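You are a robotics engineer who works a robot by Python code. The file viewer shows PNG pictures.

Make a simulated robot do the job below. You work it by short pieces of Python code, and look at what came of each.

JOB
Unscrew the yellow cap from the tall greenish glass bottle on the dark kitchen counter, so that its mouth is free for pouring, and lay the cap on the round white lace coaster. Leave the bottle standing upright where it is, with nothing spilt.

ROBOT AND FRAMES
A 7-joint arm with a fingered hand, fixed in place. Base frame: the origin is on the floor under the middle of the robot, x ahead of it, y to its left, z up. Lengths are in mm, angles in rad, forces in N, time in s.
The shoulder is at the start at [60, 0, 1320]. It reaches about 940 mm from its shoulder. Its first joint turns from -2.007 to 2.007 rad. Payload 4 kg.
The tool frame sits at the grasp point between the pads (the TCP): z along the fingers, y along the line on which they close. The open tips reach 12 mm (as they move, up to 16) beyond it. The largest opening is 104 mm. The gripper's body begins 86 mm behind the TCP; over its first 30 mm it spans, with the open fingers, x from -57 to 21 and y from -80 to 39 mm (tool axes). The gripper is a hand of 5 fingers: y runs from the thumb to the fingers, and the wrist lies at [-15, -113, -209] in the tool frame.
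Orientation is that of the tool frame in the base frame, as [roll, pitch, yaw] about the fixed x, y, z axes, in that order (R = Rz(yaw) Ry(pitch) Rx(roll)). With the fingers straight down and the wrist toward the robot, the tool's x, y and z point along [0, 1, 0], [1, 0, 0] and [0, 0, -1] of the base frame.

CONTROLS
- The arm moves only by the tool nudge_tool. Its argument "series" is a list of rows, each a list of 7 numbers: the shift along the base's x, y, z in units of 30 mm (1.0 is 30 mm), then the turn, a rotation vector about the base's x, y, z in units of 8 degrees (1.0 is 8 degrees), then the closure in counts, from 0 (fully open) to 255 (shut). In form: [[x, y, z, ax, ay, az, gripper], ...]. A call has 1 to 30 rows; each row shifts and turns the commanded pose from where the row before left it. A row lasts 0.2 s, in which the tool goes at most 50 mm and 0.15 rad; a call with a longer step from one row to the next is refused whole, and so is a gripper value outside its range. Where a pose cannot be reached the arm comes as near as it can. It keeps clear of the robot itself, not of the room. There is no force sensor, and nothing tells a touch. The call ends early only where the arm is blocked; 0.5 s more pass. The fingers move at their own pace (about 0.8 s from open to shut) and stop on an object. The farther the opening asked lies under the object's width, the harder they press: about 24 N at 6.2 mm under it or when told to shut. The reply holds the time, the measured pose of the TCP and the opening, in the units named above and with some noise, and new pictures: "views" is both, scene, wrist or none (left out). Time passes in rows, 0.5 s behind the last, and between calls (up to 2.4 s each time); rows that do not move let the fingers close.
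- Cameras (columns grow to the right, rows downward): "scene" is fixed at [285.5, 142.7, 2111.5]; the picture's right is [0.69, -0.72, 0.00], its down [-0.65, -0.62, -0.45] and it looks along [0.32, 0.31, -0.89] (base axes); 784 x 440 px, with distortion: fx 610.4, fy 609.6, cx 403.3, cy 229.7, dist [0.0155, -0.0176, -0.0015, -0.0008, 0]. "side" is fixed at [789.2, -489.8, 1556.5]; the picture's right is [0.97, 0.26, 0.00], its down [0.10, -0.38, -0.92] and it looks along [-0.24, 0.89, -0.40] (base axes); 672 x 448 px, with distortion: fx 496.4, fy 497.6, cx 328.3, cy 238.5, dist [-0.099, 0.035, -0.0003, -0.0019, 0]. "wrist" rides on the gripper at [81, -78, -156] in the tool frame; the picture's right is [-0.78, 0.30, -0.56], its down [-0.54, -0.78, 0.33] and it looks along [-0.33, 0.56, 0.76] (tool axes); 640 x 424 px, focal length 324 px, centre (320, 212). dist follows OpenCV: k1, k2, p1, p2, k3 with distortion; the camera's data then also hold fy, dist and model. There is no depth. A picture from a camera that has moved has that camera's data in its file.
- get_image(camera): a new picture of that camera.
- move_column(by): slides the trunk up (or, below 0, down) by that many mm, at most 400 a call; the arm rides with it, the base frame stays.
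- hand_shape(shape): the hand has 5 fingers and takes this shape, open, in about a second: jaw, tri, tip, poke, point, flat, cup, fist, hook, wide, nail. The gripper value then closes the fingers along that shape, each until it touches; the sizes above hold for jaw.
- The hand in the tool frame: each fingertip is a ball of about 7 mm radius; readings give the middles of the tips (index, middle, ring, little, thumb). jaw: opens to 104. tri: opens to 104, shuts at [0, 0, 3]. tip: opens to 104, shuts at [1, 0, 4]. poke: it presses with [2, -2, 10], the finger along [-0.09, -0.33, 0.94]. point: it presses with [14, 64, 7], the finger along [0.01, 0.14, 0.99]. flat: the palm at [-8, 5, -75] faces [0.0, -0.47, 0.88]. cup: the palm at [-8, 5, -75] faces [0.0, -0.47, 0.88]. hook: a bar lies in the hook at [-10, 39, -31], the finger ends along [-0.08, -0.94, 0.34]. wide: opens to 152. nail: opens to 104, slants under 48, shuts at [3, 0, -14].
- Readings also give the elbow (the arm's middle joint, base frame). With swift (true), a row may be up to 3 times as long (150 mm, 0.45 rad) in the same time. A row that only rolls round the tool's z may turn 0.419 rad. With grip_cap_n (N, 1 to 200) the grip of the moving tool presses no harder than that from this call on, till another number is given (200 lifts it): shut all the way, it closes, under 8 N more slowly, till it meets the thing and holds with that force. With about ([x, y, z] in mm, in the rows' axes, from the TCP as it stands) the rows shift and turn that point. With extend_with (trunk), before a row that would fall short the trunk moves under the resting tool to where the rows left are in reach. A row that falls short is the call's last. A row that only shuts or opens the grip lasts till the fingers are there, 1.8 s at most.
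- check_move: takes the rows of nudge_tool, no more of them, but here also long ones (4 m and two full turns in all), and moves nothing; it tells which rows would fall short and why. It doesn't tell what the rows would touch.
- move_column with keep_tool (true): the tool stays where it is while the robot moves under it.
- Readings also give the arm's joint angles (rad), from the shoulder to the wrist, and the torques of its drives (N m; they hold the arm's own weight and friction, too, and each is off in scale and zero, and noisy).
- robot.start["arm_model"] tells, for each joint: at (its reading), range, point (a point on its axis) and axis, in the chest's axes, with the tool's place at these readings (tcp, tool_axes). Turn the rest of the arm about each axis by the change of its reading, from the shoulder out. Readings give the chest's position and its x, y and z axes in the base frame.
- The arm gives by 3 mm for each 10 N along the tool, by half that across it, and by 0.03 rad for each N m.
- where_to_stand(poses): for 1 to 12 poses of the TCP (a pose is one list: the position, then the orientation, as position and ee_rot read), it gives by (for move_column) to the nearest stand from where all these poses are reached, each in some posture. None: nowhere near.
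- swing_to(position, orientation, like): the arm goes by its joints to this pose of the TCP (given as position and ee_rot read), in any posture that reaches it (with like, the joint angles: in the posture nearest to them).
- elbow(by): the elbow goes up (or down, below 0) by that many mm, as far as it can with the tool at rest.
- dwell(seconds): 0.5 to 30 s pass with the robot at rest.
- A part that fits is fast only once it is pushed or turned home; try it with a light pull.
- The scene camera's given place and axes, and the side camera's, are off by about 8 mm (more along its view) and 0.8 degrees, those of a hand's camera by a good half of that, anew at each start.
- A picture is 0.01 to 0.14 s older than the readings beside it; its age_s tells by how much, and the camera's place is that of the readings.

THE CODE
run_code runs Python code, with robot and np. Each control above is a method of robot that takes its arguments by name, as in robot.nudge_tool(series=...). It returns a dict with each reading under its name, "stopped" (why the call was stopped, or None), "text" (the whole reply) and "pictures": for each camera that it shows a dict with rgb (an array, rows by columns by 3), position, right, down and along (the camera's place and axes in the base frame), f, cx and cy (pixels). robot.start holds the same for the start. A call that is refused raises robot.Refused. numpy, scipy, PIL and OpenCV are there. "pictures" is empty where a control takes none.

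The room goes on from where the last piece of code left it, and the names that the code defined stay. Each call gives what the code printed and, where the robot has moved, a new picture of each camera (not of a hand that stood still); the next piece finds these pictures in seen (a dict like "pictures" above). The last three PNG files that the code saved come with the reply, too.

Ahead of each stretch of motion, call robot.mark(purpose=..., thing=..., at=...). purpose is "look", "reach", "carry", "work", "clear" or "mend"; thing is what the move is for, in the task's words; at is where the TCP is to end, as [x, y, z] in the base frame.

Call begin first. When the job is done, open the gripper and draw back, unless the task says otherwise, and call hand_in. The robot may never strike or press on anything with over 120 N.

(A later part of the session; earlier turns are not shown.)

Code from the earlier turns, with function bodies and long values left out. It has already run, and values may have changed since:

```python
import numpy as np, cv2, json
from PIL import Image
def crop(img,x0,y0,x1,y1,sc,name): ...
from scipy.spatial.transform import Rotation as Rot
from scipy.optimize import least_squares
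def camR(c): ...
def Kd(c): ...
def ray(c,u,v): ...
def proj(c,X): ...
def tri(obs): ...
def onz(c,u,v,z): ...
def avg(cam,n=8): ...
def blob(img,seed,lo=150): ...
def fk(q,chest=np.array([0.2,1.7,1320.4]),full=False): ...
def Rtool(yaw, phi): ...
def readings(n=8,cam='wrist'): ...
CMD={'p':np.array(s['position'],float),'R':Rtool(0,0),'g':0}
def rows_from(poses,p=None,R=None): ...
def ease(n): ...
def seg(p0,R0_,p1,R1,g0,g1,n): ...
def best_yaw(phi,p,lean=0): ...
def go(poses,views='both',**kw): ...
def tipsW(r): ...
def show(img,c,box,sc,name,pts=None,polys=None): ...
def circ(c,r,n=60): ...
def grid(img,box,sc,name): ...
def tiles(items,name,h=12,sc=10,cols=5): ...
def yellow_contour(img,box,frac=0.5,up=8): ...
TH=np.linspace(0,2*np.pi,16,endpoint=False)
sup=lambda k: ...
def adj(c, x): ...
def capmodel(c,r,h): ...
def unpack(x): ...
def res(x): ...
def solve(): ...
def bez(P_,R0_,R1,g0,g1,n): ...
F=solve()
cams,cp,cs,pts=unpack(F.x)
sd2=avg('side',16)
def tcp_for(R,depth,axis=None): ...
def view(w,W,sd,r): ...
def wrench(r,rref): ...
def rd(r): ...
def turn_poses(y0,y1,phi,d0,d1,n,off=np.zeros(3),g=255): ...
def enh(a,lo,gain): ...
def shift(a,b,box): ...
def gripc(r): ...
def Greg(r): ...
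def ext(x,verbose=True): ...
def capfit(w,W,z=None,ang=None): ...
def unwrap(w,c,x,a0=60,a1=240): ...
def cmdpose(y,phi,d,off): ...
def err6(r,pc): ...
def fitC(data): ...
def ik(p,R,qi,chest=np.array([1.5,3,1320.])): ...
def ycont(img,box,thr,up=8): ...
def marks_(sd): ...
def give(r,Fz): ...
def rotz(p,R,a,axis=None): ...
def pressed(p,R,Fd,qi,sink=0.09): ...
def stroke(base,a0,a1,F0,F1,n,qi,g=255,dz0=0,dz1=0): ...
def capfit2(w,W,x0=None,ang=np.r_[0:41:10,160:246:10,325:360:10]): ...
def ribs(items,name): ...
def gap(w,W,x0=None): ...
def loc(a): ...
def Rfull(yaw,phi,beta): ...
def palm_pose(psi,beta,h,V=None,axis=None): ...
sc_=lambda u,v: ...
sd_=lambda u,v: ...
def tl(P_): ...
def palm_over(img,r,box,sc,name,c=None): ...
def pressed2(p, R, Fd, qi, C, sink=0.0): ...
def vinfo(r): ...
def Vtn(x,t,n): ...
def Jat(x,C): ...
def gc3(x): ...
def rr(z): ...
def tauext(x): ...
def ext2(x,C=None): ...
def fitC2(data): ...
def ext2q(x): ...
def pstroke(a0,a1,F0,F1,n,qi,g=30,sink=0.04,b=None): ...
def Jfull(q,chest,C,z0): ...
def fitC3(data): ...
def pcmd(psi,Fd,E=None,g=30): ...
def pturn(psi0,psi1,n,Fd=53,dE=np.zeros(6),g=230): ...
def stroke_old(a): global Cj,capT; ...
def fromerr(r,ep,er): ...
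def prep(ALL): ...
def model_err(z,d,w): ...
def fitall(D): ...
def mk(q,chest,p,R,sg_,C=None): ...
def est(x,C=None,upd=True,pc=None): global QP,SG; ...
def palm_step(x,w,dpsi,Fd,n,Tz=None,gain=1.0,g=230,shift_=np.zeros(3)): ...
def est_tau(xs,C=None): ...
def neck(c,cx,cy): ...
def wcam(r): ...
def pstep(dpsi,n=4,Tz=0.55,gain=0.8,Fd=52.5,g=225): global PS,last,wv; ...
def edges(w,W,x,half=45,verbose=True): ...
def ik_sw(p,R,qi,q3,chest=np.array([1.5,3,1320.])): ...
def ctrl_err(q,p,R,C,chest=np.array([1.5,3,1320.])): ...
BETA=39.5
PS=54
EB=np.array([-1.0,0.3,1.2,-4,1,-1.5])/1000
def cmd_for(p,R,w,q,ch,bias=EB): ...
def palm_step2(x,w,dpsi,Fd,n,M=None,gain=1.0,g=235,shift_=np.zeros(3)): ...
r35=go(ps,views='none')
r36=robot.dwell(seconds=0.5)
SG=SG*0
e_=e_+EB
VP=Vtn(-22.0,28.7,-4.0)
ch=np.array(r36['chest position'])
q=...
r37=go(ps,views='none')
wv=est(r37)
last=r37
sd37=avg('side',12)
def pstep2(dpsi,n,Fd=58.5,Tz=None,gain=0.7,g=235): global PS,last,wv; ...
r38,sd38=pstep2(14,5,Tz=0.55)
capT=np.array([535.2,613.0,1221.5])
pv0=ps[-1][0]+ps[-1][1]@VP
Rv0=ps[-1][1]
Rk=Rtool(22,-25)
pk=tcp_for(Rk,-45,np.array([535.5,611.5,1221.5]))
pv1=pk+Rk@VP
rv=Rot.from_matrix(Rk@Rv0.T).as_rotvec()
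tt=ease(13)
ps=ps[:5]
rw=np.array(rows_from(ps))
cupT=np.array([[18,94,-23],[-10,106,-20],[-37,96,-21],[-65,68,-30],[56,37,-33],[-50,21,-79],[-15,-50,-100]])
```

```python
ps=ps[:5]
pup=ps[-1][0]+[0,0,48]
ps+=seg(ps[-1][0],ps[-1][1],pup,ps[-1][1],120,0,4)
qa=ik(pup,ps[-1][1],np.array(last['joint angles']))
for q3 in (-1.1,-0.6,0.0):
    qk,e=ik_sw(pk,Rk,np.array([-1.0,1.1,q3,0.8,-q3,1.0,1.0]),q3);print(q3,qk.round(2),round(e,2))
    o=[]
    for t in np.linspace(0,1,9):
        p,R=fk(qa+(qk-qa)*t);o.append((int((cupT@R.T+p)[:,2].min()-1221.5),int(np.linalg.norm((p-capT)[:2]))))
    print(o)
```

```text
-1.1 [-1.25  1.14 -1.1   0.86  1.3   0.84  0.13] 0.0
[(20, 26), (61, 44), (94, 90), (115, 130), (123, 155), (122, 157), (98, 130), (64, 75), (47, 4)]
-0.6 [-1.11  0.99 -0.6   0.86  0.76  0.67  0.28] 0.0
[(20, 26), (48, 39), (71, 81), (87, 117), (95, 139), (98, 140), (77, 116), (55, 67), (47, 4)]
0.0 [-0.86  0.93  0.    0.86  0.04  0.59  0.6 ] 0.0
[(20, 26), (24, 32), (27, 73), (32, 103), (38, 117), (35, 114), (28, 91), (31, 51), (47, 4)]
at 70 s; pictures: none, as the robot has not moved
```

```python
qk,e=ik_sw(pk,Rk,np.array([-1.0,1.1,-1.0,0.8,1.0,1.0,1.0]),-1.0)
o=[]
for t in np.linspace(0,1,9):
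    p,R=fk(qa+(qk-qa)*t);Tt=cupT@R.T+p;o.append((int(((Tt-capT)@[.69,.72,0]).max()),int(Tt[:,2].max())))
print(o)
robot.mark(purpose='clear',thing='yellow cap',at=[float(a) for a in pup])
r40=go(ps,views='none')
sd40=avg('side',12);marks_(sd40)
if r40['stopped'] is None:
    robot.mark(purpose='reach',thing='glass bottle',at=[535.0,611.0,1186.0])
    r41=robot.swing_to(position=[float(a) for a in pk],orientation=[float(a) for a in Rot.from_matrix(Rk).as_euler('xyz')],like=[float(a) for a in qk])
    CMD['p'],CMD['R']=pk.copy(),Rk.copy();rd(r41)
    r42=robot.hand_shape(shape='tri');rd(r42)
    w42=avg('wrist',12);W42=robot.get_image(camera='wrist')['pictures']['wrist'];sd42=avg('side',12);sc42=avg('scene',8);marks_(sd42)
    capT=np.array([535.5,611.5,1221.5])
    show(w42,adj(W42,F.x[12:18]),(200,170,400,400),4,'a.png',polys=[circ(capT,16.1),circ(capT-[0,0,16],16.1),circ([*capT[:2],880],35)])
```

```text
[(65, 1279), (96, 1348), (111, 1398), (117, 1420), (116, 1413), (113, 1382), (108, 1344), (99, 1340), (84, 1354)]
stopped None t 72.7 pos [513.7, 627.9, 1199.1] err [-0.  -0.7  3.1] roterr [-0.0114  0.0042 -0.0008] open 60.0
 q [-1.279, 1.463, -1.314, 1.101, -0.414, -1.196, 1.471] tau [1.08, -23.7, -4.42, -0.85, 1.16, -0.4, -0.16] chest [1.4, 4.2, 1315.7] elbow [158.4, 332.9, 1356.5]
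 tips [[19.9, 99.2, -27.9], [-9.1, 107.8, -21.6], [-38.1, 100.0, -28.4], [-63.4, 77.7, -39.6], [53.5, 40.4, -35.4]]
  foot [4.07 0.63] shoulder [ 6.02 -1.7 ]
t 75.9 pos [533.6, 611.5, 1269.4] err [-0.2  1.1  0.1] roterr [-0.0034  0.0021  0.0007] open 60.0
 q [-1.211, 1.072, -0.927, 0.866, 1.119, 0.777, 0.162] tau [1.24, -22.82, -2.17, -5.7, 0.16, -1.06, -0.22] chest [2.3, 2.6, 1318.6]
 tips [[19.9, 99.2, -27.9], [-9.1, 107.8, -21.6], [-38.1, 100.0, -28.4], [-63.4, 77.7, -39.6], [53.5, 40.4, -35.4]]
t 76.8 pos [533.7, 611.1, 1269.2] err [-0.1  0.7 -0.1] roterr [-0.0041  0.0038  0.0006] open 97.5
 q [-1.21, 1.072, -0.927, 0.866, 1.119, 0.778, 0.162] tau [0.96, -23.32, -2.29, -6.1, 0.2, -0.97, -0.23] chest [2.3, 2.5, 1318.6]
 tips [[8.4, 60.6, 2.0], [-9.2, 62.5, 3.8], [-25.1, -6.7, -51.8], [-37.0, -8.2, -54.4], [4.7, -55.3, 3.0]]
  foot [4.06 0.65] shoulder [ 5.96 -1.39]
at 93 s; pictures: scene, wrist, side, a.png
```

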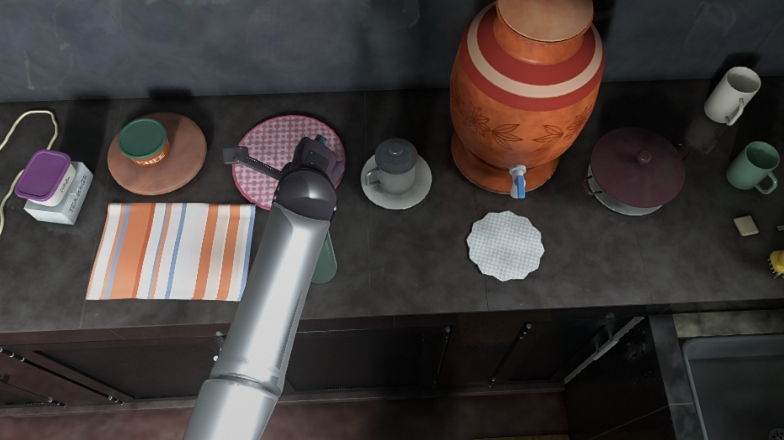

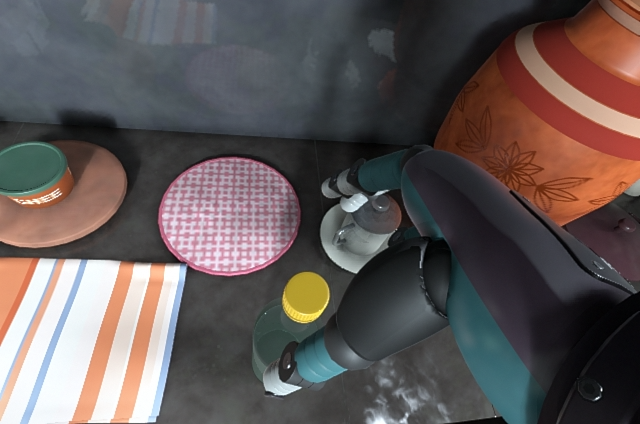

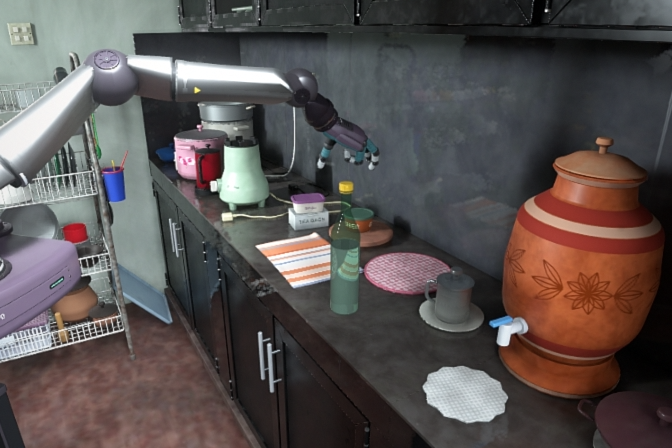

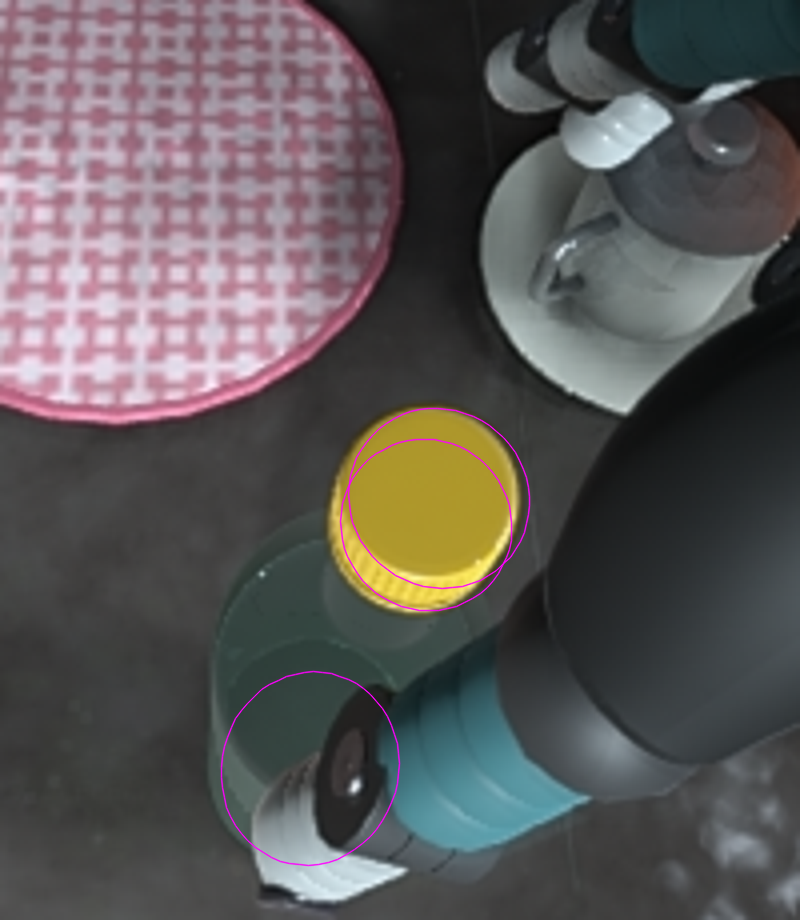

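```python
c_,x_,e_=capfit(w42,W42,ang=np.r_[0:360:10]) if False else (None,None,None)
k=ycont(w42,(275,264,338,330),28);c=adj(W42,F.x[12:18]);D=np.c_[np.cos(TH),np.sin(TH)]
f=least_squares(lambda x:(proj(c,capmodel([*x,1221.5],16.1,22))@D.T).max(0)-(k@D.T).max(0),capT[:2]);print(f.x)
capT=np.array([*(0.6*f.x+0.4*np.array([535.5,611.5])),1221.5]);print(capT)
GC=np.array([-0.5,1.5,2.7])
Rk=Rtool(18,-25);pgk=tcp_for(Rk,37)-[0,0.5,0]
robot.mark(purpose='reach',thing='glass bottle',at=[float(a) for a in pgk])
ps=seg(CMD['p'],CMD['R'],pgk,Rk,0,105,6)+[(pgk,Rk,150),(pgk,Rk,178),(pgk,Rk,195),(pgk,Rk,255),(pgk,Rk,255)]
r43=go(ps,views='none');gripc(r43);SG=SG*0;QP=np.array(r42['joint angles']);wv=est(r43,C=capT-[0,0,37])
w43=avg('wrist',8);W43=robot.get_image(camera='wrist')['pictures']['wrist'];sd43=avg('side',12);marks_(sd43)
view(w43,W43,sd43,r43)
```

```text
[534.60711904 613.05395691]
[ 534.96427142  612.43237414 1221.5       ]
stopped None t 97.6 pos [533.2, 612.1, 1187.6] err [-0.6  1.3  0.4] roterr [-0.0021 -0.0012 -0.0022] open 20.2
 q [-1.244, 1.159, -0.888, 0.958, 1.178, 0.614, 0.15] tau [1.5, -23.5, -2.87, -4.74, 0.22, -1.11, -0.29] chest [2.2, 3.7, 1318.6] elbow [161.8, 305.2, 1459.5]
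 tips [[8.4, 15.5, 4.6], [-9.5, 16.3, 3.3], [-24.6, -7.5, -62.8], [-36.3, -7.4, -68.6], [-0.5, -15.9, 2.5]]
  grip centre [534.1 612.9] rad 17.0 angles [  50.2   -9.  -162.6] depths [34.5 40.9 36.4]
   wrench on cap [ 0.86 -1.01 -0.06  0.08  0.02  0.11]
  foot [4.06 0.64] shoulder [ 5.99 -1.49]
at 98 s; pictures: scene, wrist, side, a.png, b.png
```

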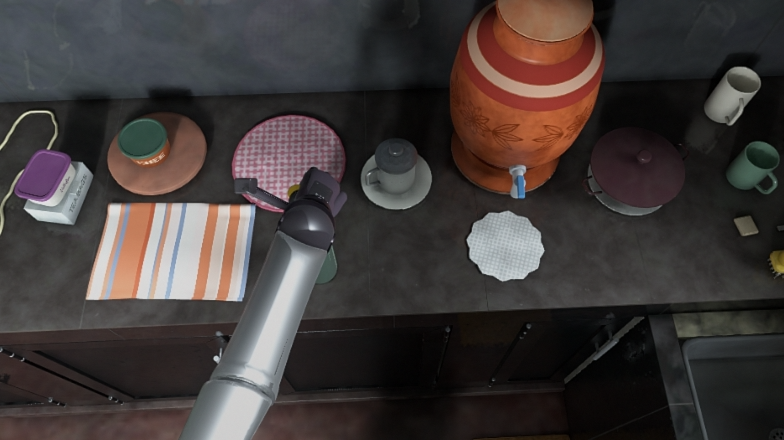

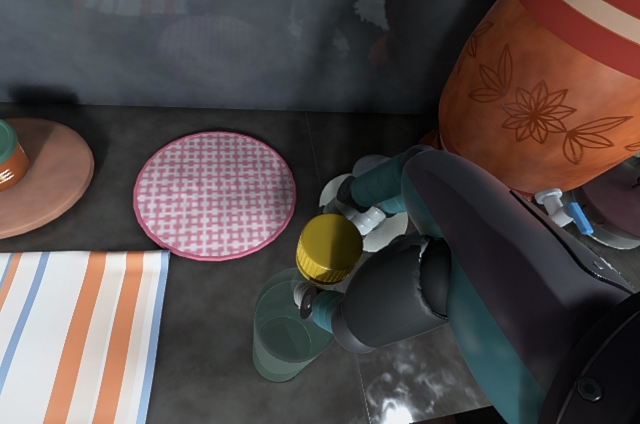

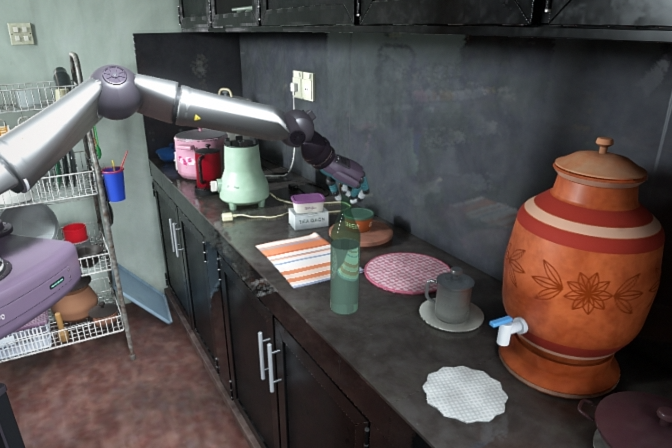

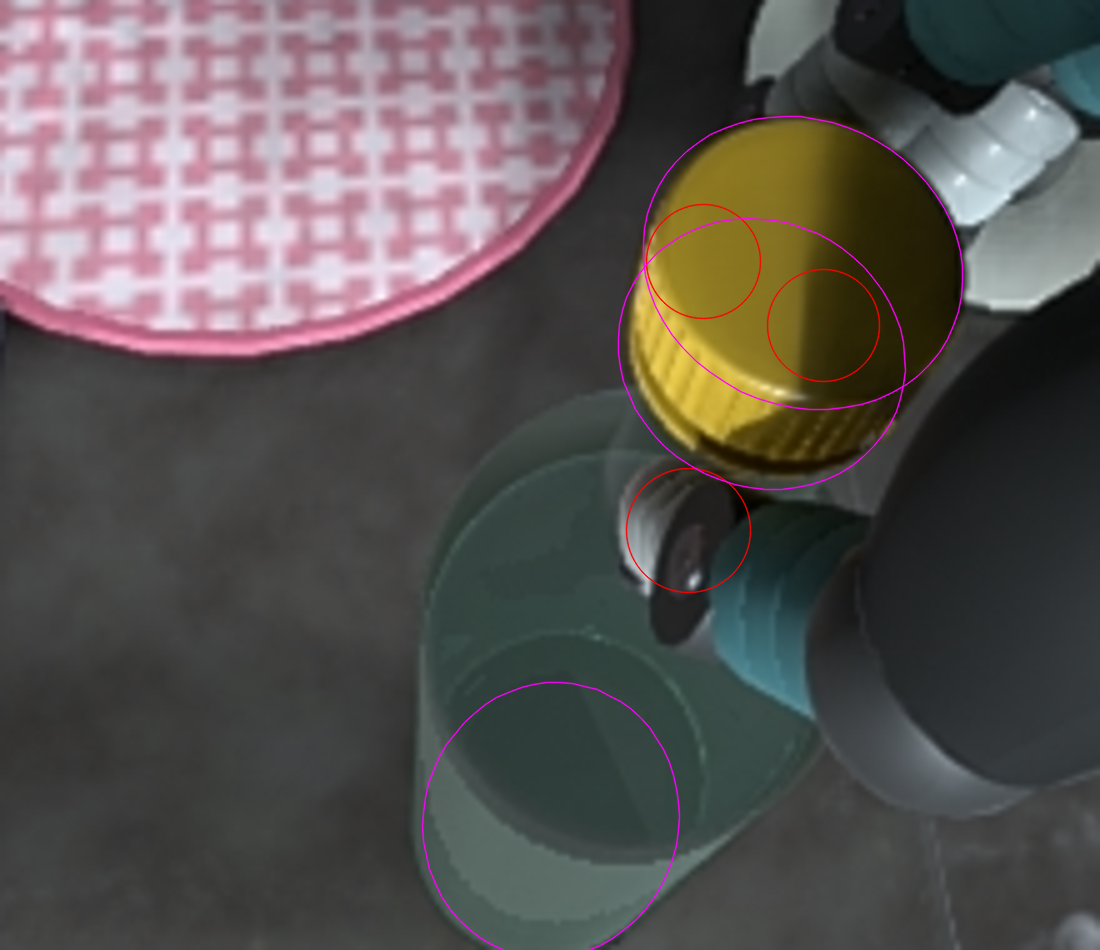

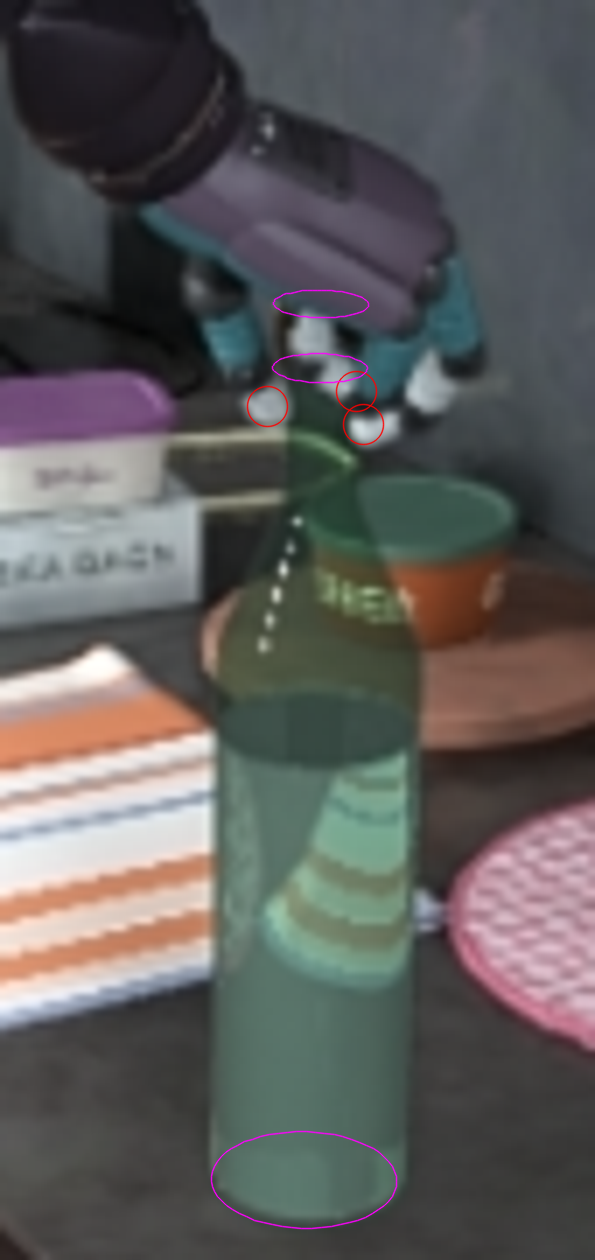

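```python
TW=np.array([380.0,757.0])
print('towel corners',[onz(cams['sc'],u,v,882).round() for u,v in [(241.8,300.9),(255.3,203.6),(85.2,299.3),(107.5,202.5)]])
robot.mark(purpose='carry',thing='glass bottle',at=[379.0,756.0,1192.0])
p_=CMD['p']
r44=go(seg(p_,Rk,p_+[0,0,30],Rk,255,255,5),views='none');gripc(r44);wv=est(r44,C=capT-[0,0,17])
w44=avg('wrist',6);W44=robot.get_image(camera='wrist')['pictures']['wrist'];sd44=avg('side',8)
view(w44,W44,sd44,r44)
show(sc42,cams['sc'],(170,190,350,320),6,'c.png',polys=[circ([*TW,884],36)])
```

```text
towel corners [array([372., 682., 882.]), array([547., 837., 882.]), array([151., 928., 882.]), array([ 321., 1087.,  882.])]
stopped None t 99.3 pos [534.5, 612.2, 1218.1] err [0.7 1.4 0.9] roterr [-0.0046  0.     -0.0013] open 19.1
 q [-1.255, 1.126, -0.935, 0.942, 1.155, 0.675, 0.187] tau [1.2, -31.28, -5.73, -9.15, 1.08, -2.4, 0.1] chest [3.5, 4.4, 1315.5] elbow [161.2, 298.6, 1465.7]
 tips [[8.4, 15.5, 4.6], [-9.4, 18.3, 3.9], [-25.3, -4.0, -66.0], [-36.9, -6.2, -69.9], [-1.2, -16.0, 1.5]]
  grip centre [536.4 611.5] rad 17.6 angles [  55.8   -0.7 -164.7] depths [ 4.1 10.9  5.2]
   wrench on cap [ 2.72  2.11  7.86 -0.07  0.2   0.02]
at 99 s; pictures: scene, wrist, side, a.png, b.png, c.png
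```

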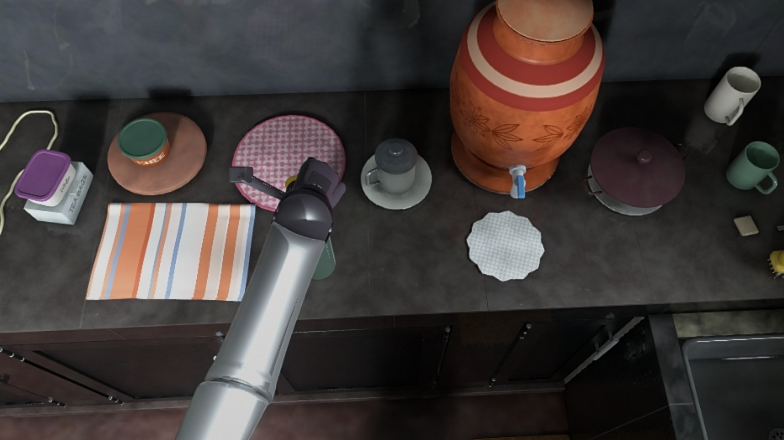

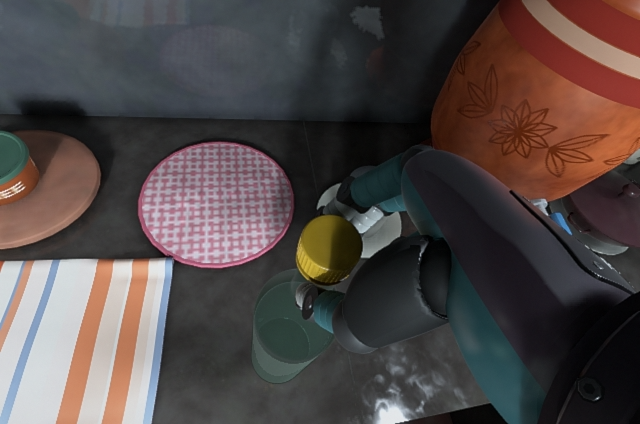

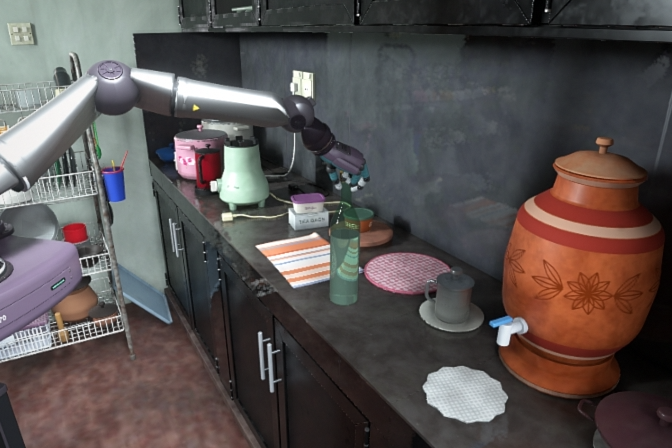

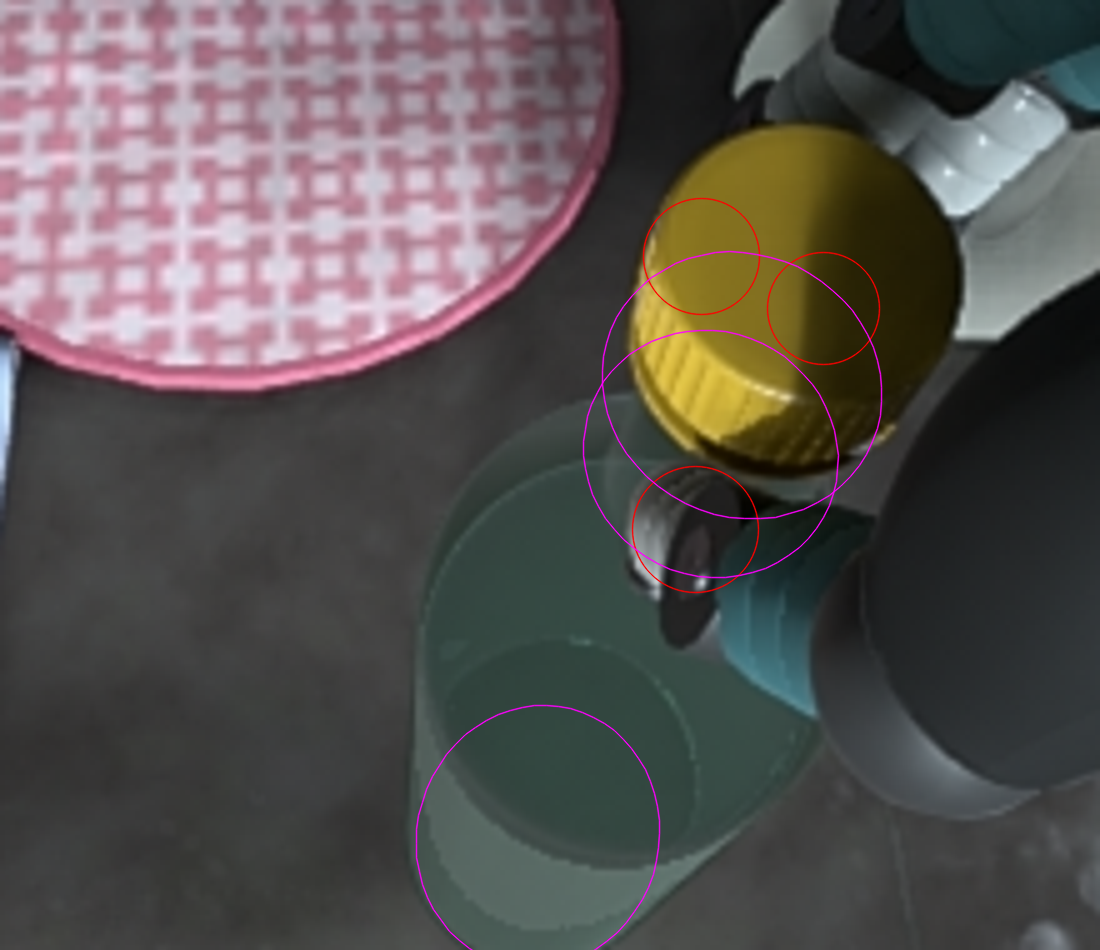

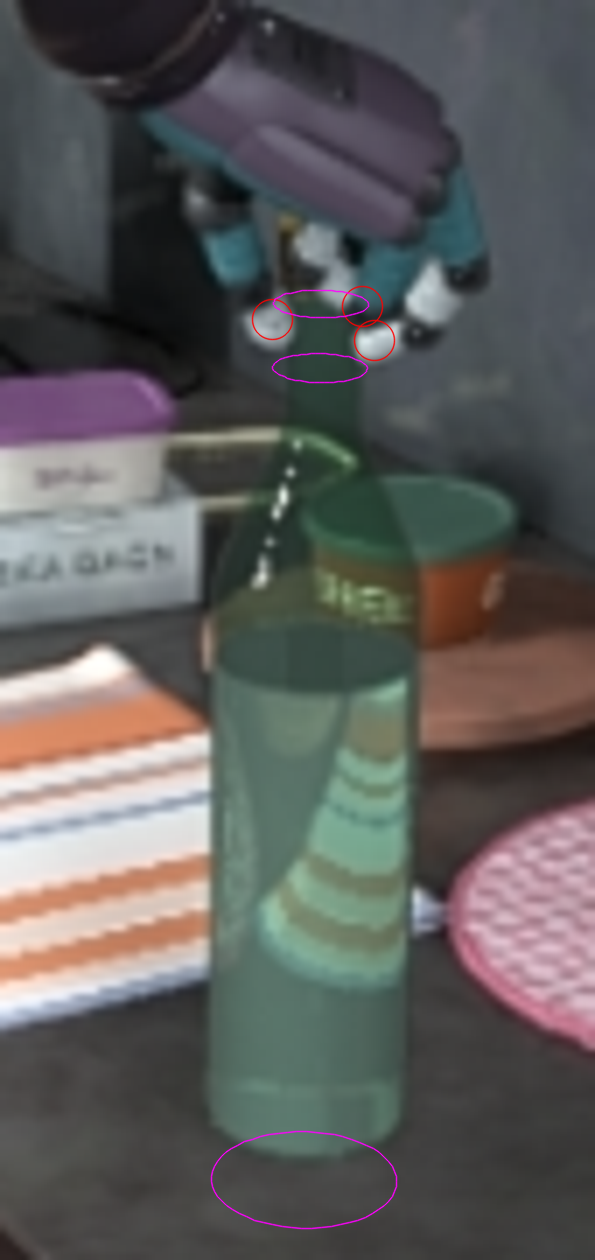

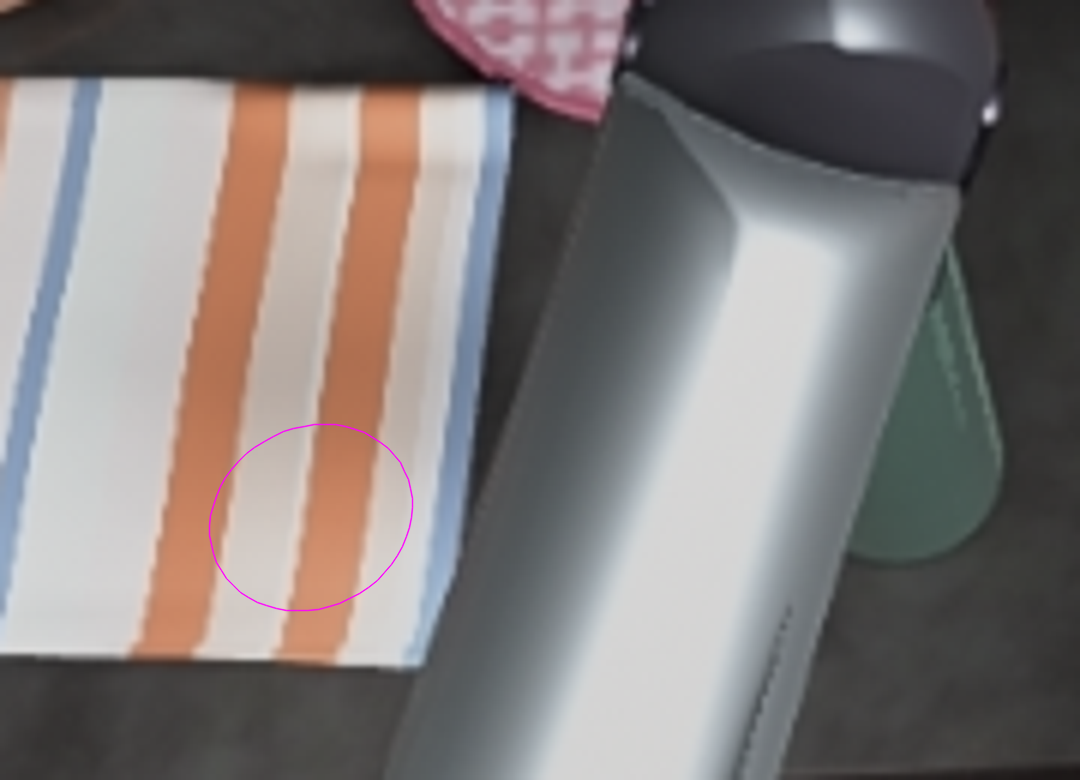

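```python
Rk2=Rtool(25,-25);axT=np.array([*TW,1221.5]);pT=tcp_for(Rk2,37,axT)-[0.5,1.0,0]
p_=CMD['p']
ps=bez([p_,p_*0.5+(pT+[0,0,30])*0.5,pT+[0,0,30],pT+[0,0,12]],Rk,Rk2,255,255,14)+seg(pT+[0,0,12],Rk2,pT+[0,0,4.5],Rk2,255,255,3)
print(robot.check_move(series=rows_from(ps))['text'])
r45=go(ps,views='none');capT=np.array([*TW,1221.5]);gripc(r45);print(tauext(r45).round(2),est_tau([r45],C=capT-[0,0,35])[0].round(1))
w45=avg('wrist',6);W45=robot.get_image(camera='wrist')['pictures']['wrist'];sd45=avg('side',12);sc45=avg('scene',8)
show(sd45,cams['sd'],(250,140,340,300),7,'a.png',polys=[circ([*TW,880],35),circ([*TW,1221.5],16)])
show(sc45,cams['sc'],(150,180,290,320),7,'b.png',polys=[circ([*TW,880],35)])
```

```text
every row is in reach
fingertips at the last pose, as now bent (base frame): [[389.0, 770.0, 1191.0], [397.0, 756.0, 1184.0], [396.0, 707.0, 1241.0], [399.0, 695.0, 1239.0], [364.0, 748.0, 1189.0]]
stopped None t 103.7 pos [379.3, 754.3, 1190.4] err [ 0.9 -0.4 -1.3] roterr [-0.0014 -0.0001 -0.0009] open 18.4
 q [-1.45, 1.306, -1.044, 0.646, 1.042, 0.726, 0.588] tau [0.57, -34.66, -4.73, -6.91, 0.58, -2.93, 0.0] chest [1.2, 5.8, 1315.1] elbow [100.1, 333.7, 1405.2]
 tips [[8.4, 15.5, 4.6], [-8.2, 16.6, 3.1], [-25.3, -4.0, -66.0], [-36.9, -6.2, -69.9], [-0.4, -15.5, 2.0]]
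  grip centre [380.2 755.5] rad 16.8 angles [  56.9    1.  -154.4] depths [31.7 37.4 33.1]
[-0.48 -9.46 -2.43 -2.66  0.41 -1.98  0.19] [ 0.6  0.1 11.3  0.  -0.   0.1]
at 104 s; pictures: scene, wrist, side, a.png, b.png
```

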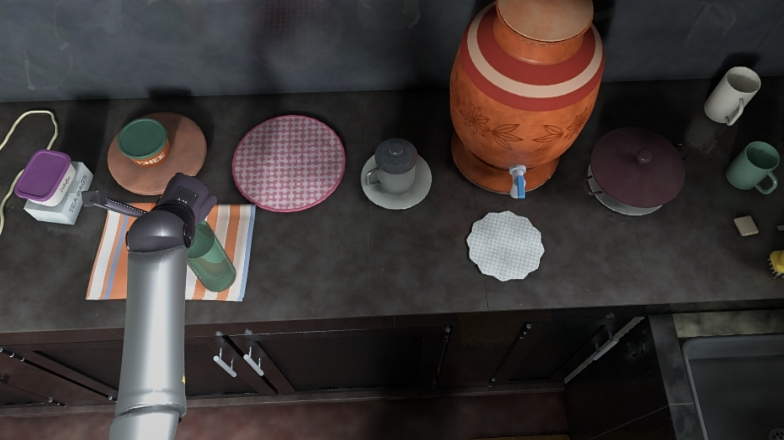

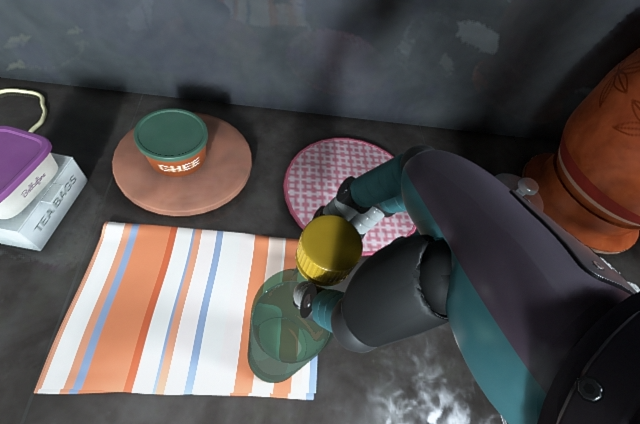

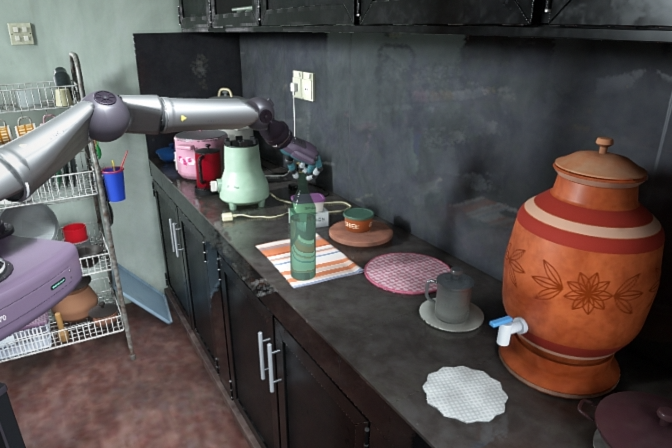

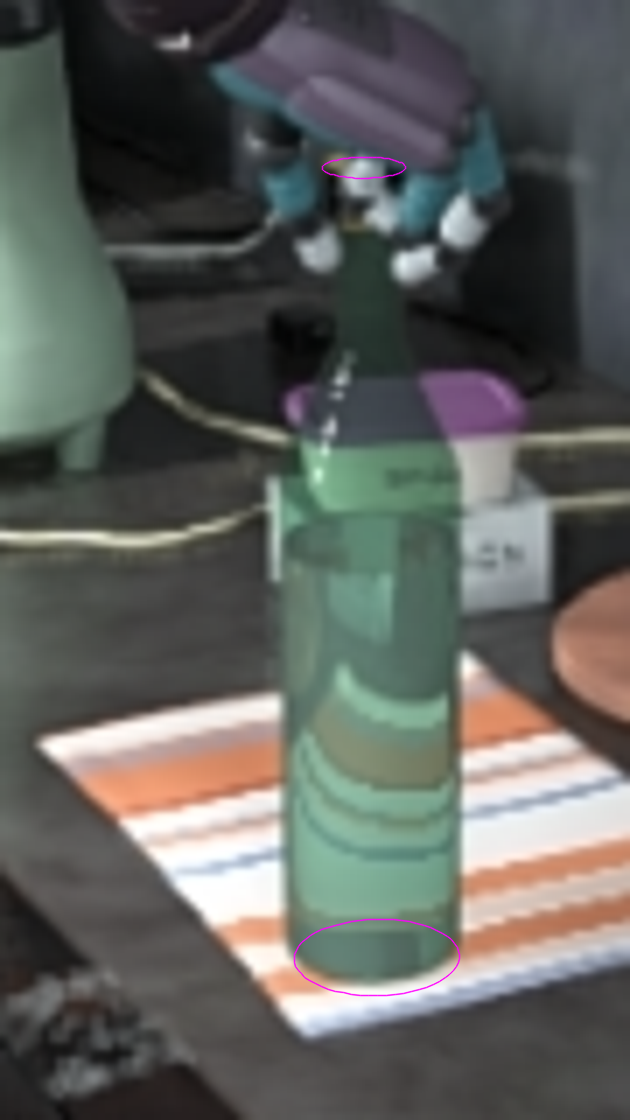

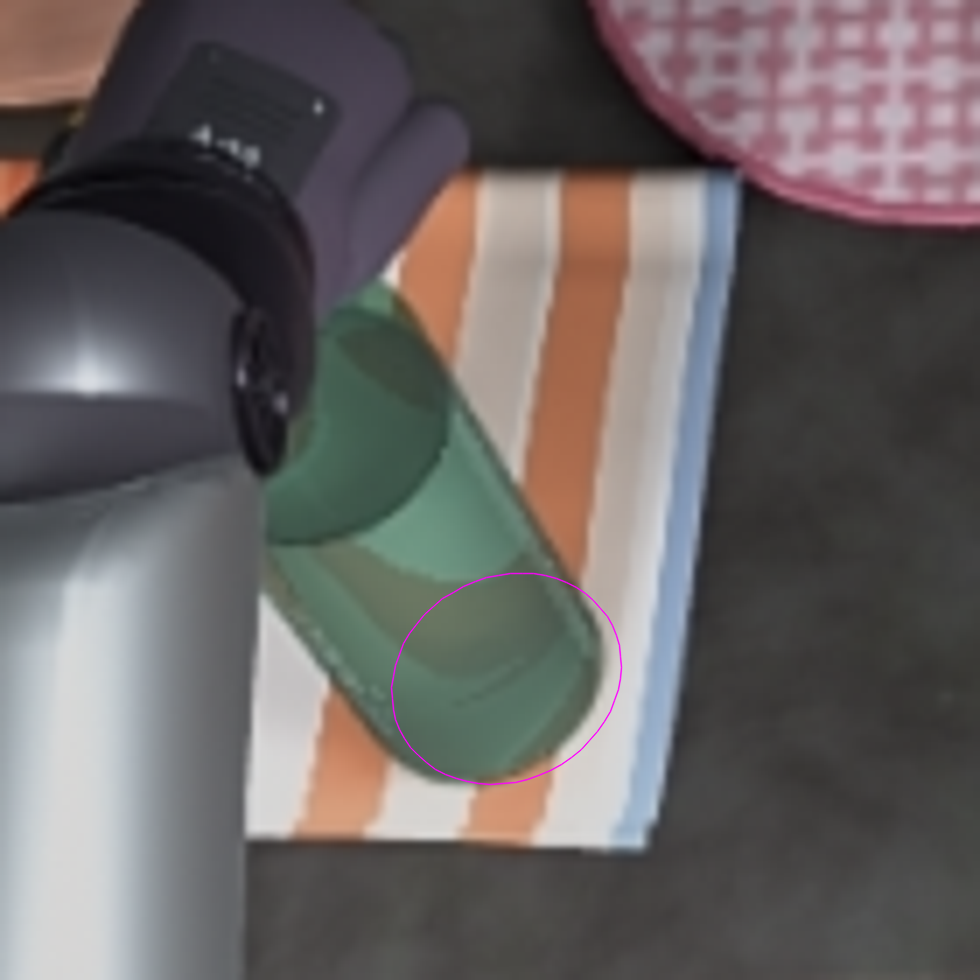

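```python
p_=CMD['p']
r46=go([(p_+[-0.5,0.4,-3.5],Rk2,255),(p_+[-1.8,1.4,-7],Rk2,255),(p_+[-3,2.2,-9],Rk2,255)],views='none');gripc(r46);print(tauext(r46).round(2),est_tau([r46],C=capT-[0,0,35])[0].round(1))
w46=avg('wrist',8);W46=robot.get_image(camera='wrist')['pictures']['wrist'];sd46=avg('side',12);sc46=avg('scene',8)
show(sd46,cams['sd'],(250,140,340,300),7,'a.png',polys=[circ([377,759,881],35),circ([377,759,1222.5],16)])
show(sc46,cams['sc'],(150,180,290,320),7,'b.png',polys=[circ([377,759,881],35)])
Image.fromarray(np.hstack([grid(w,(225,200,375,410),4,'') for w in (w43,w45,w46)])).save('c.png')
```

```text
stopped None t 104.6 pos [375.0, 755.3, 1189.2] err [-0.4 -1.6  6.5] roterr [ 0.0033 -0.0031  0.0019] open 18.8
 q [-1.454, 1.314, -1.042, 0.644, 1.038, 0.714, 0.595] tau [0.06, -23.45, -1.83, -3.74, -0.04, -0.79, -0.19] chest [1.5, 3.7, 1316.3] elbow [97.9, 337.3, 1404.1]
 tips [[8.4, 15.5, 4.6], [-8.2, 16.6, 3.1], [-25.3, -4.0, -66.0], [-36.9, -6.2, -69.9], [1.0, -16.0, 1.9]]
  grip centre [375.6 756.3] rad 17.0 angles [  56.7    1.7 -158.5] depths [32.8 38.5 33.7]
[-1.    1.46  0.35  0.35 -0.18  0.32  0.  ] [-0.3  0.2 -2.2 -0.  -0.  -0.2]
at 105 s; pictures: scene, wrist, side, a.png, b.png, c.png
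```

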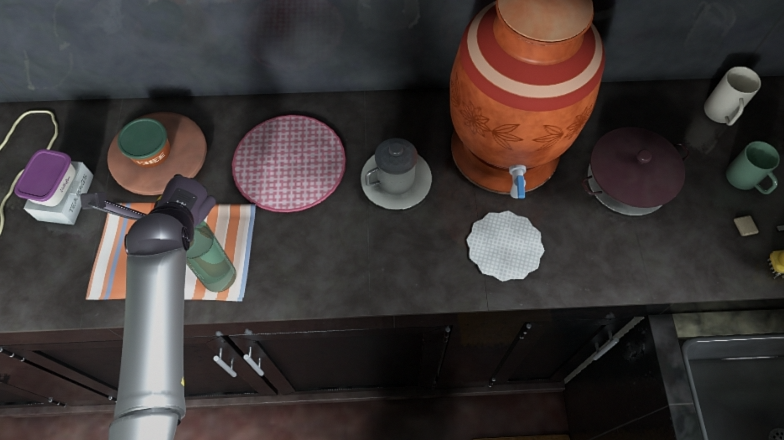

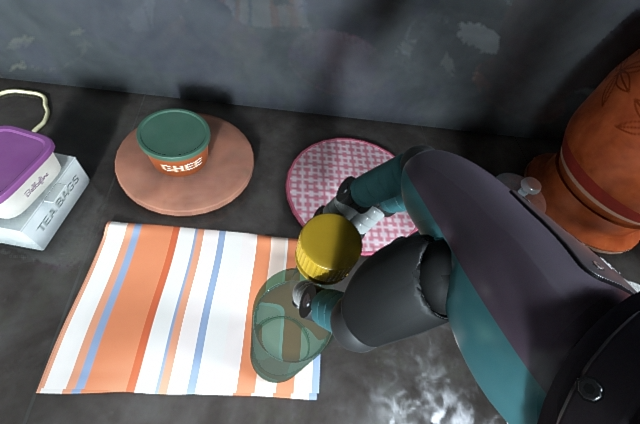

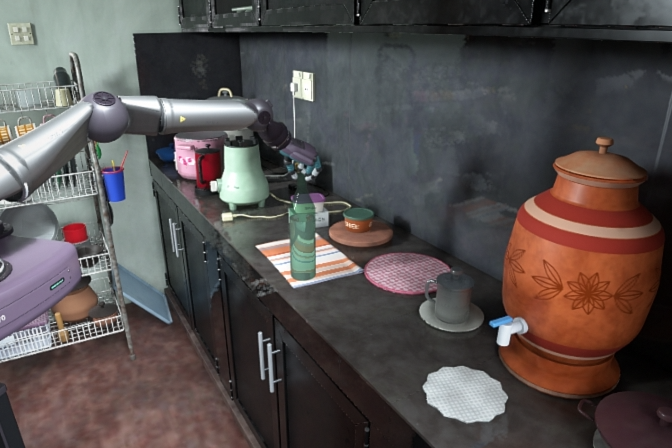

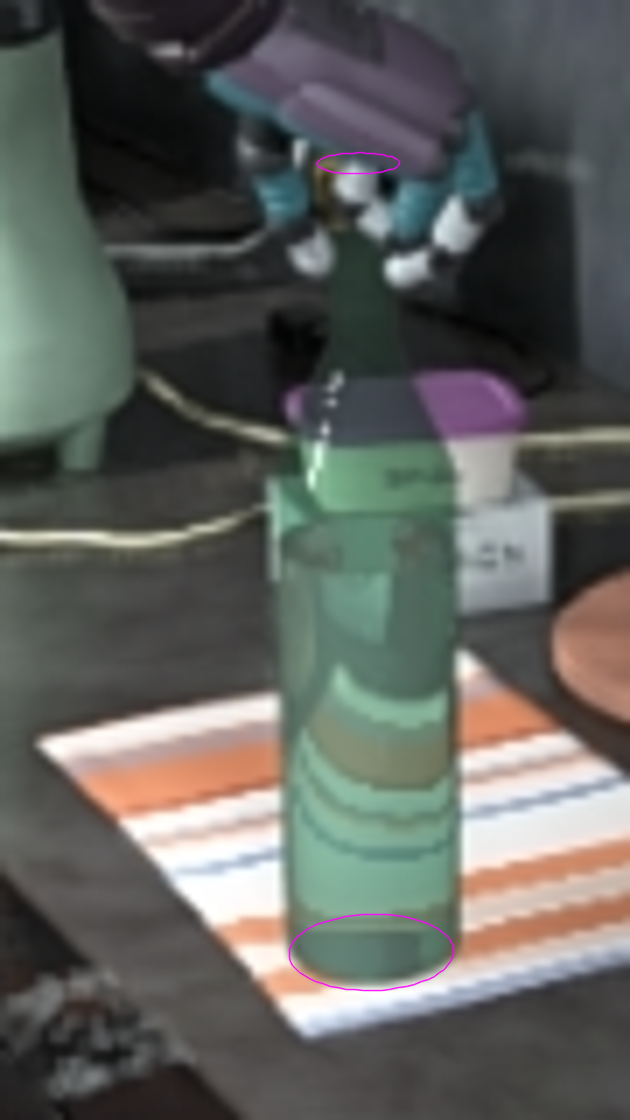

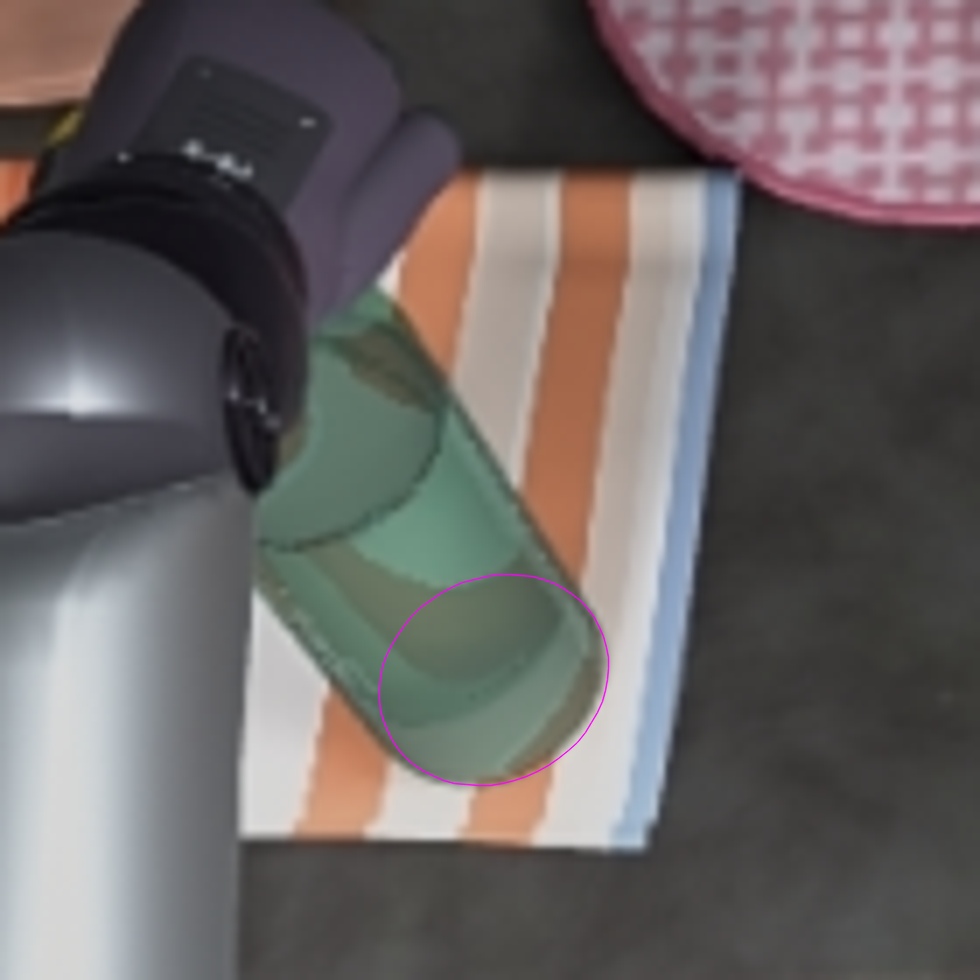

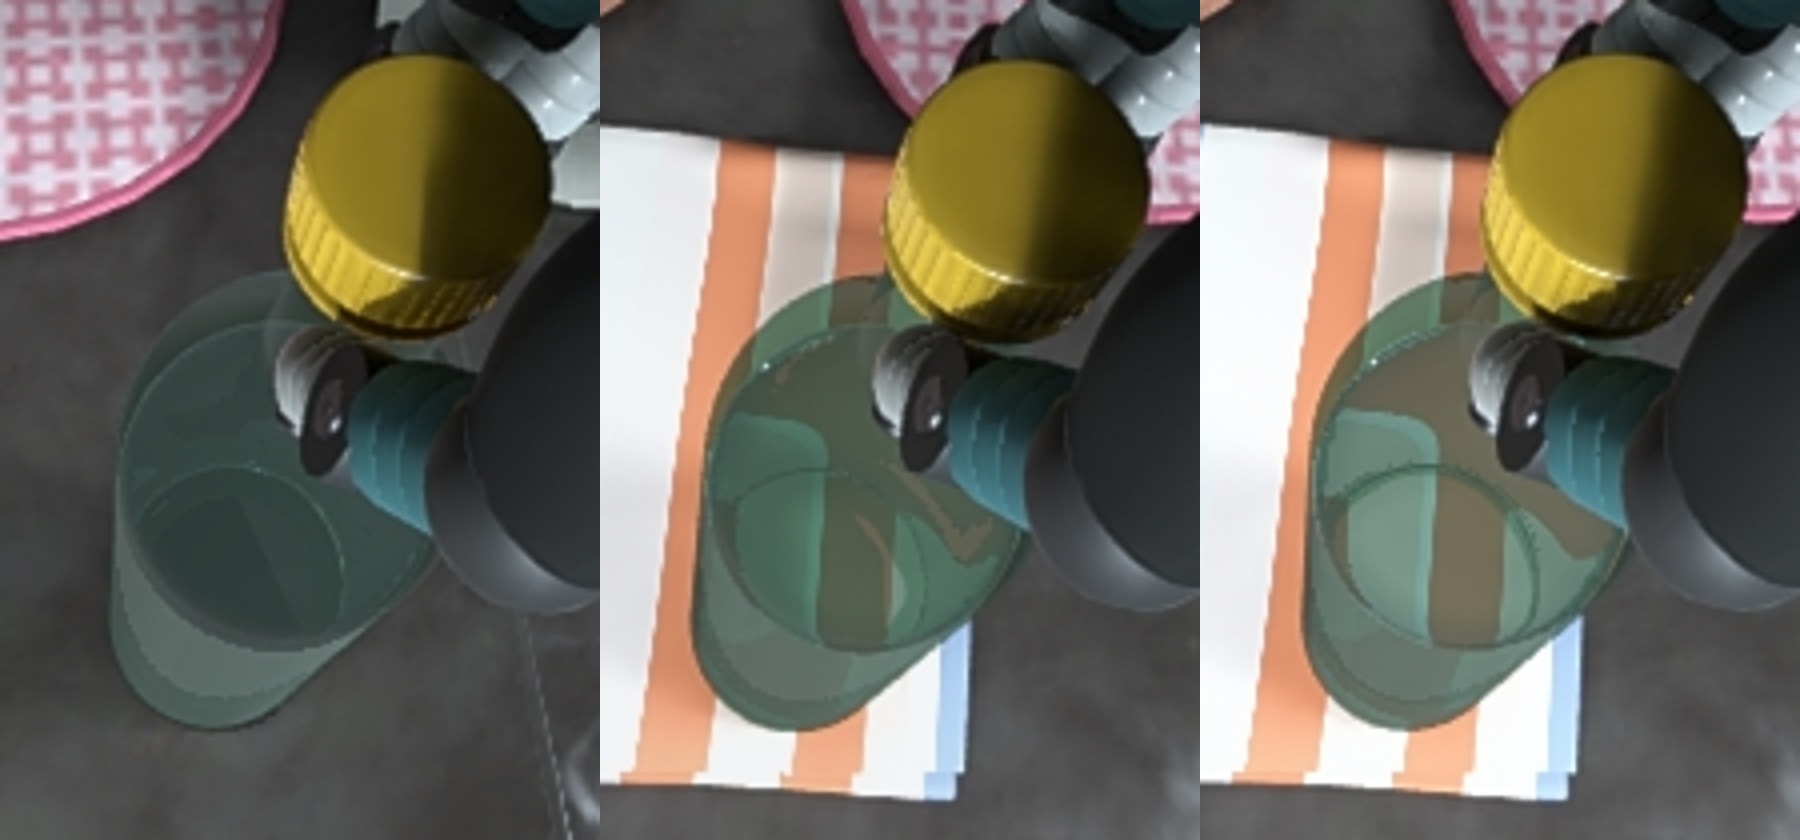

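```python
p_=CMD['p']+[0,0,5]
pk2=tcp_for(Rk2,-42,np.array([374,755,1223.]))
ps=[(p_,Rk2,200),(p_,Rk2,178),(p_,Rk2,150),(p_+[0,0,2],Rk2,115)]+seg(p_+[0,0,2],Rk2,pk2,Rk2,100,60,6)
print(robot.check_move(series=rows_from(ps))['text'][:200])
robot.mark(purpose='clear',thing='glass bottle',at=[float(a) for a in pk2])
r47=go(ps,views='none')
w47=avg('wrist',12);W47=robot.get_image(camera='wrist')['pictures']['wrist'];sd47=avg('side',16);sc47=avg('scene',8)
k=ycont(w47,(272,258,342,332),28);c=adj(W47,F.x[12:18])
ks=yellow_contour(sd47,(288,152,316,180),70)
Sref=sup(yellow_contour(sd2,(328,174,356,200),70))-sup(proj(cams['sd'],capmodel([524.4,612.3,1221.5],16.1,22)))
f=least_squares(lambda x:np.r_[(sup(proj(c,capmodel(x,16.1,22)))-sup(k))/.6,(sup(proj(cams['sd'],capmodel(x,16.1,22)))+Sref-sup(ks))/.3],[376,758,1223]);print(f.x.round(1))
capT=f.x.copy()
show(w47,c,(200,170,400,400),4,'a.png',polys=[circ(capT,16.1),circ(capT-[0,0,16],16.1),circ([*capT[:2],880],35)])
show(sd47,cams['sd'],(250,120,340,300),6,'b.png',polys=[circ([*capT[:2],881],35),circ(capT,16)])
```

```text
every row is in reach
fingertips at the last pose, as now bent (base frame): [[384.0, 768.0, 1267.0], [391.0, 754.0, 1261.0], [391.0, 706.0, 1317.0], [394.0, 694.0, 1315.0], [358.0, 748.0, 1266.0]]
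stopped None t 107.9 pos [370.6, 752.8, 1267.2] err [-2.3 -0.9 -0.5] roterr [-0.0022  0.0016 -0.001 ] open 77.7
 q [-1.431, 1.218, -1.063, 0.567, 0.969, 0.855, 0.651] tau [1.14, -25.65, -1.51, -3.88, 0.05, -1.15, -0.24] chest [1.6, 3.8, 1316.1] elbow [104.8, 326.8, 1438.0]
 tips [[9.1, 47.0, 4.1], [-9.2, 46.5, 4.3], [-24.2, -5.8, -56.2], [-35.5, -7.9, -62.6], [0.5, -48.4, 3.4]]
[ 374.8  757.9 1223.3]
at 108 s; pictures: scene, wrist, side, a.png, b.png
```

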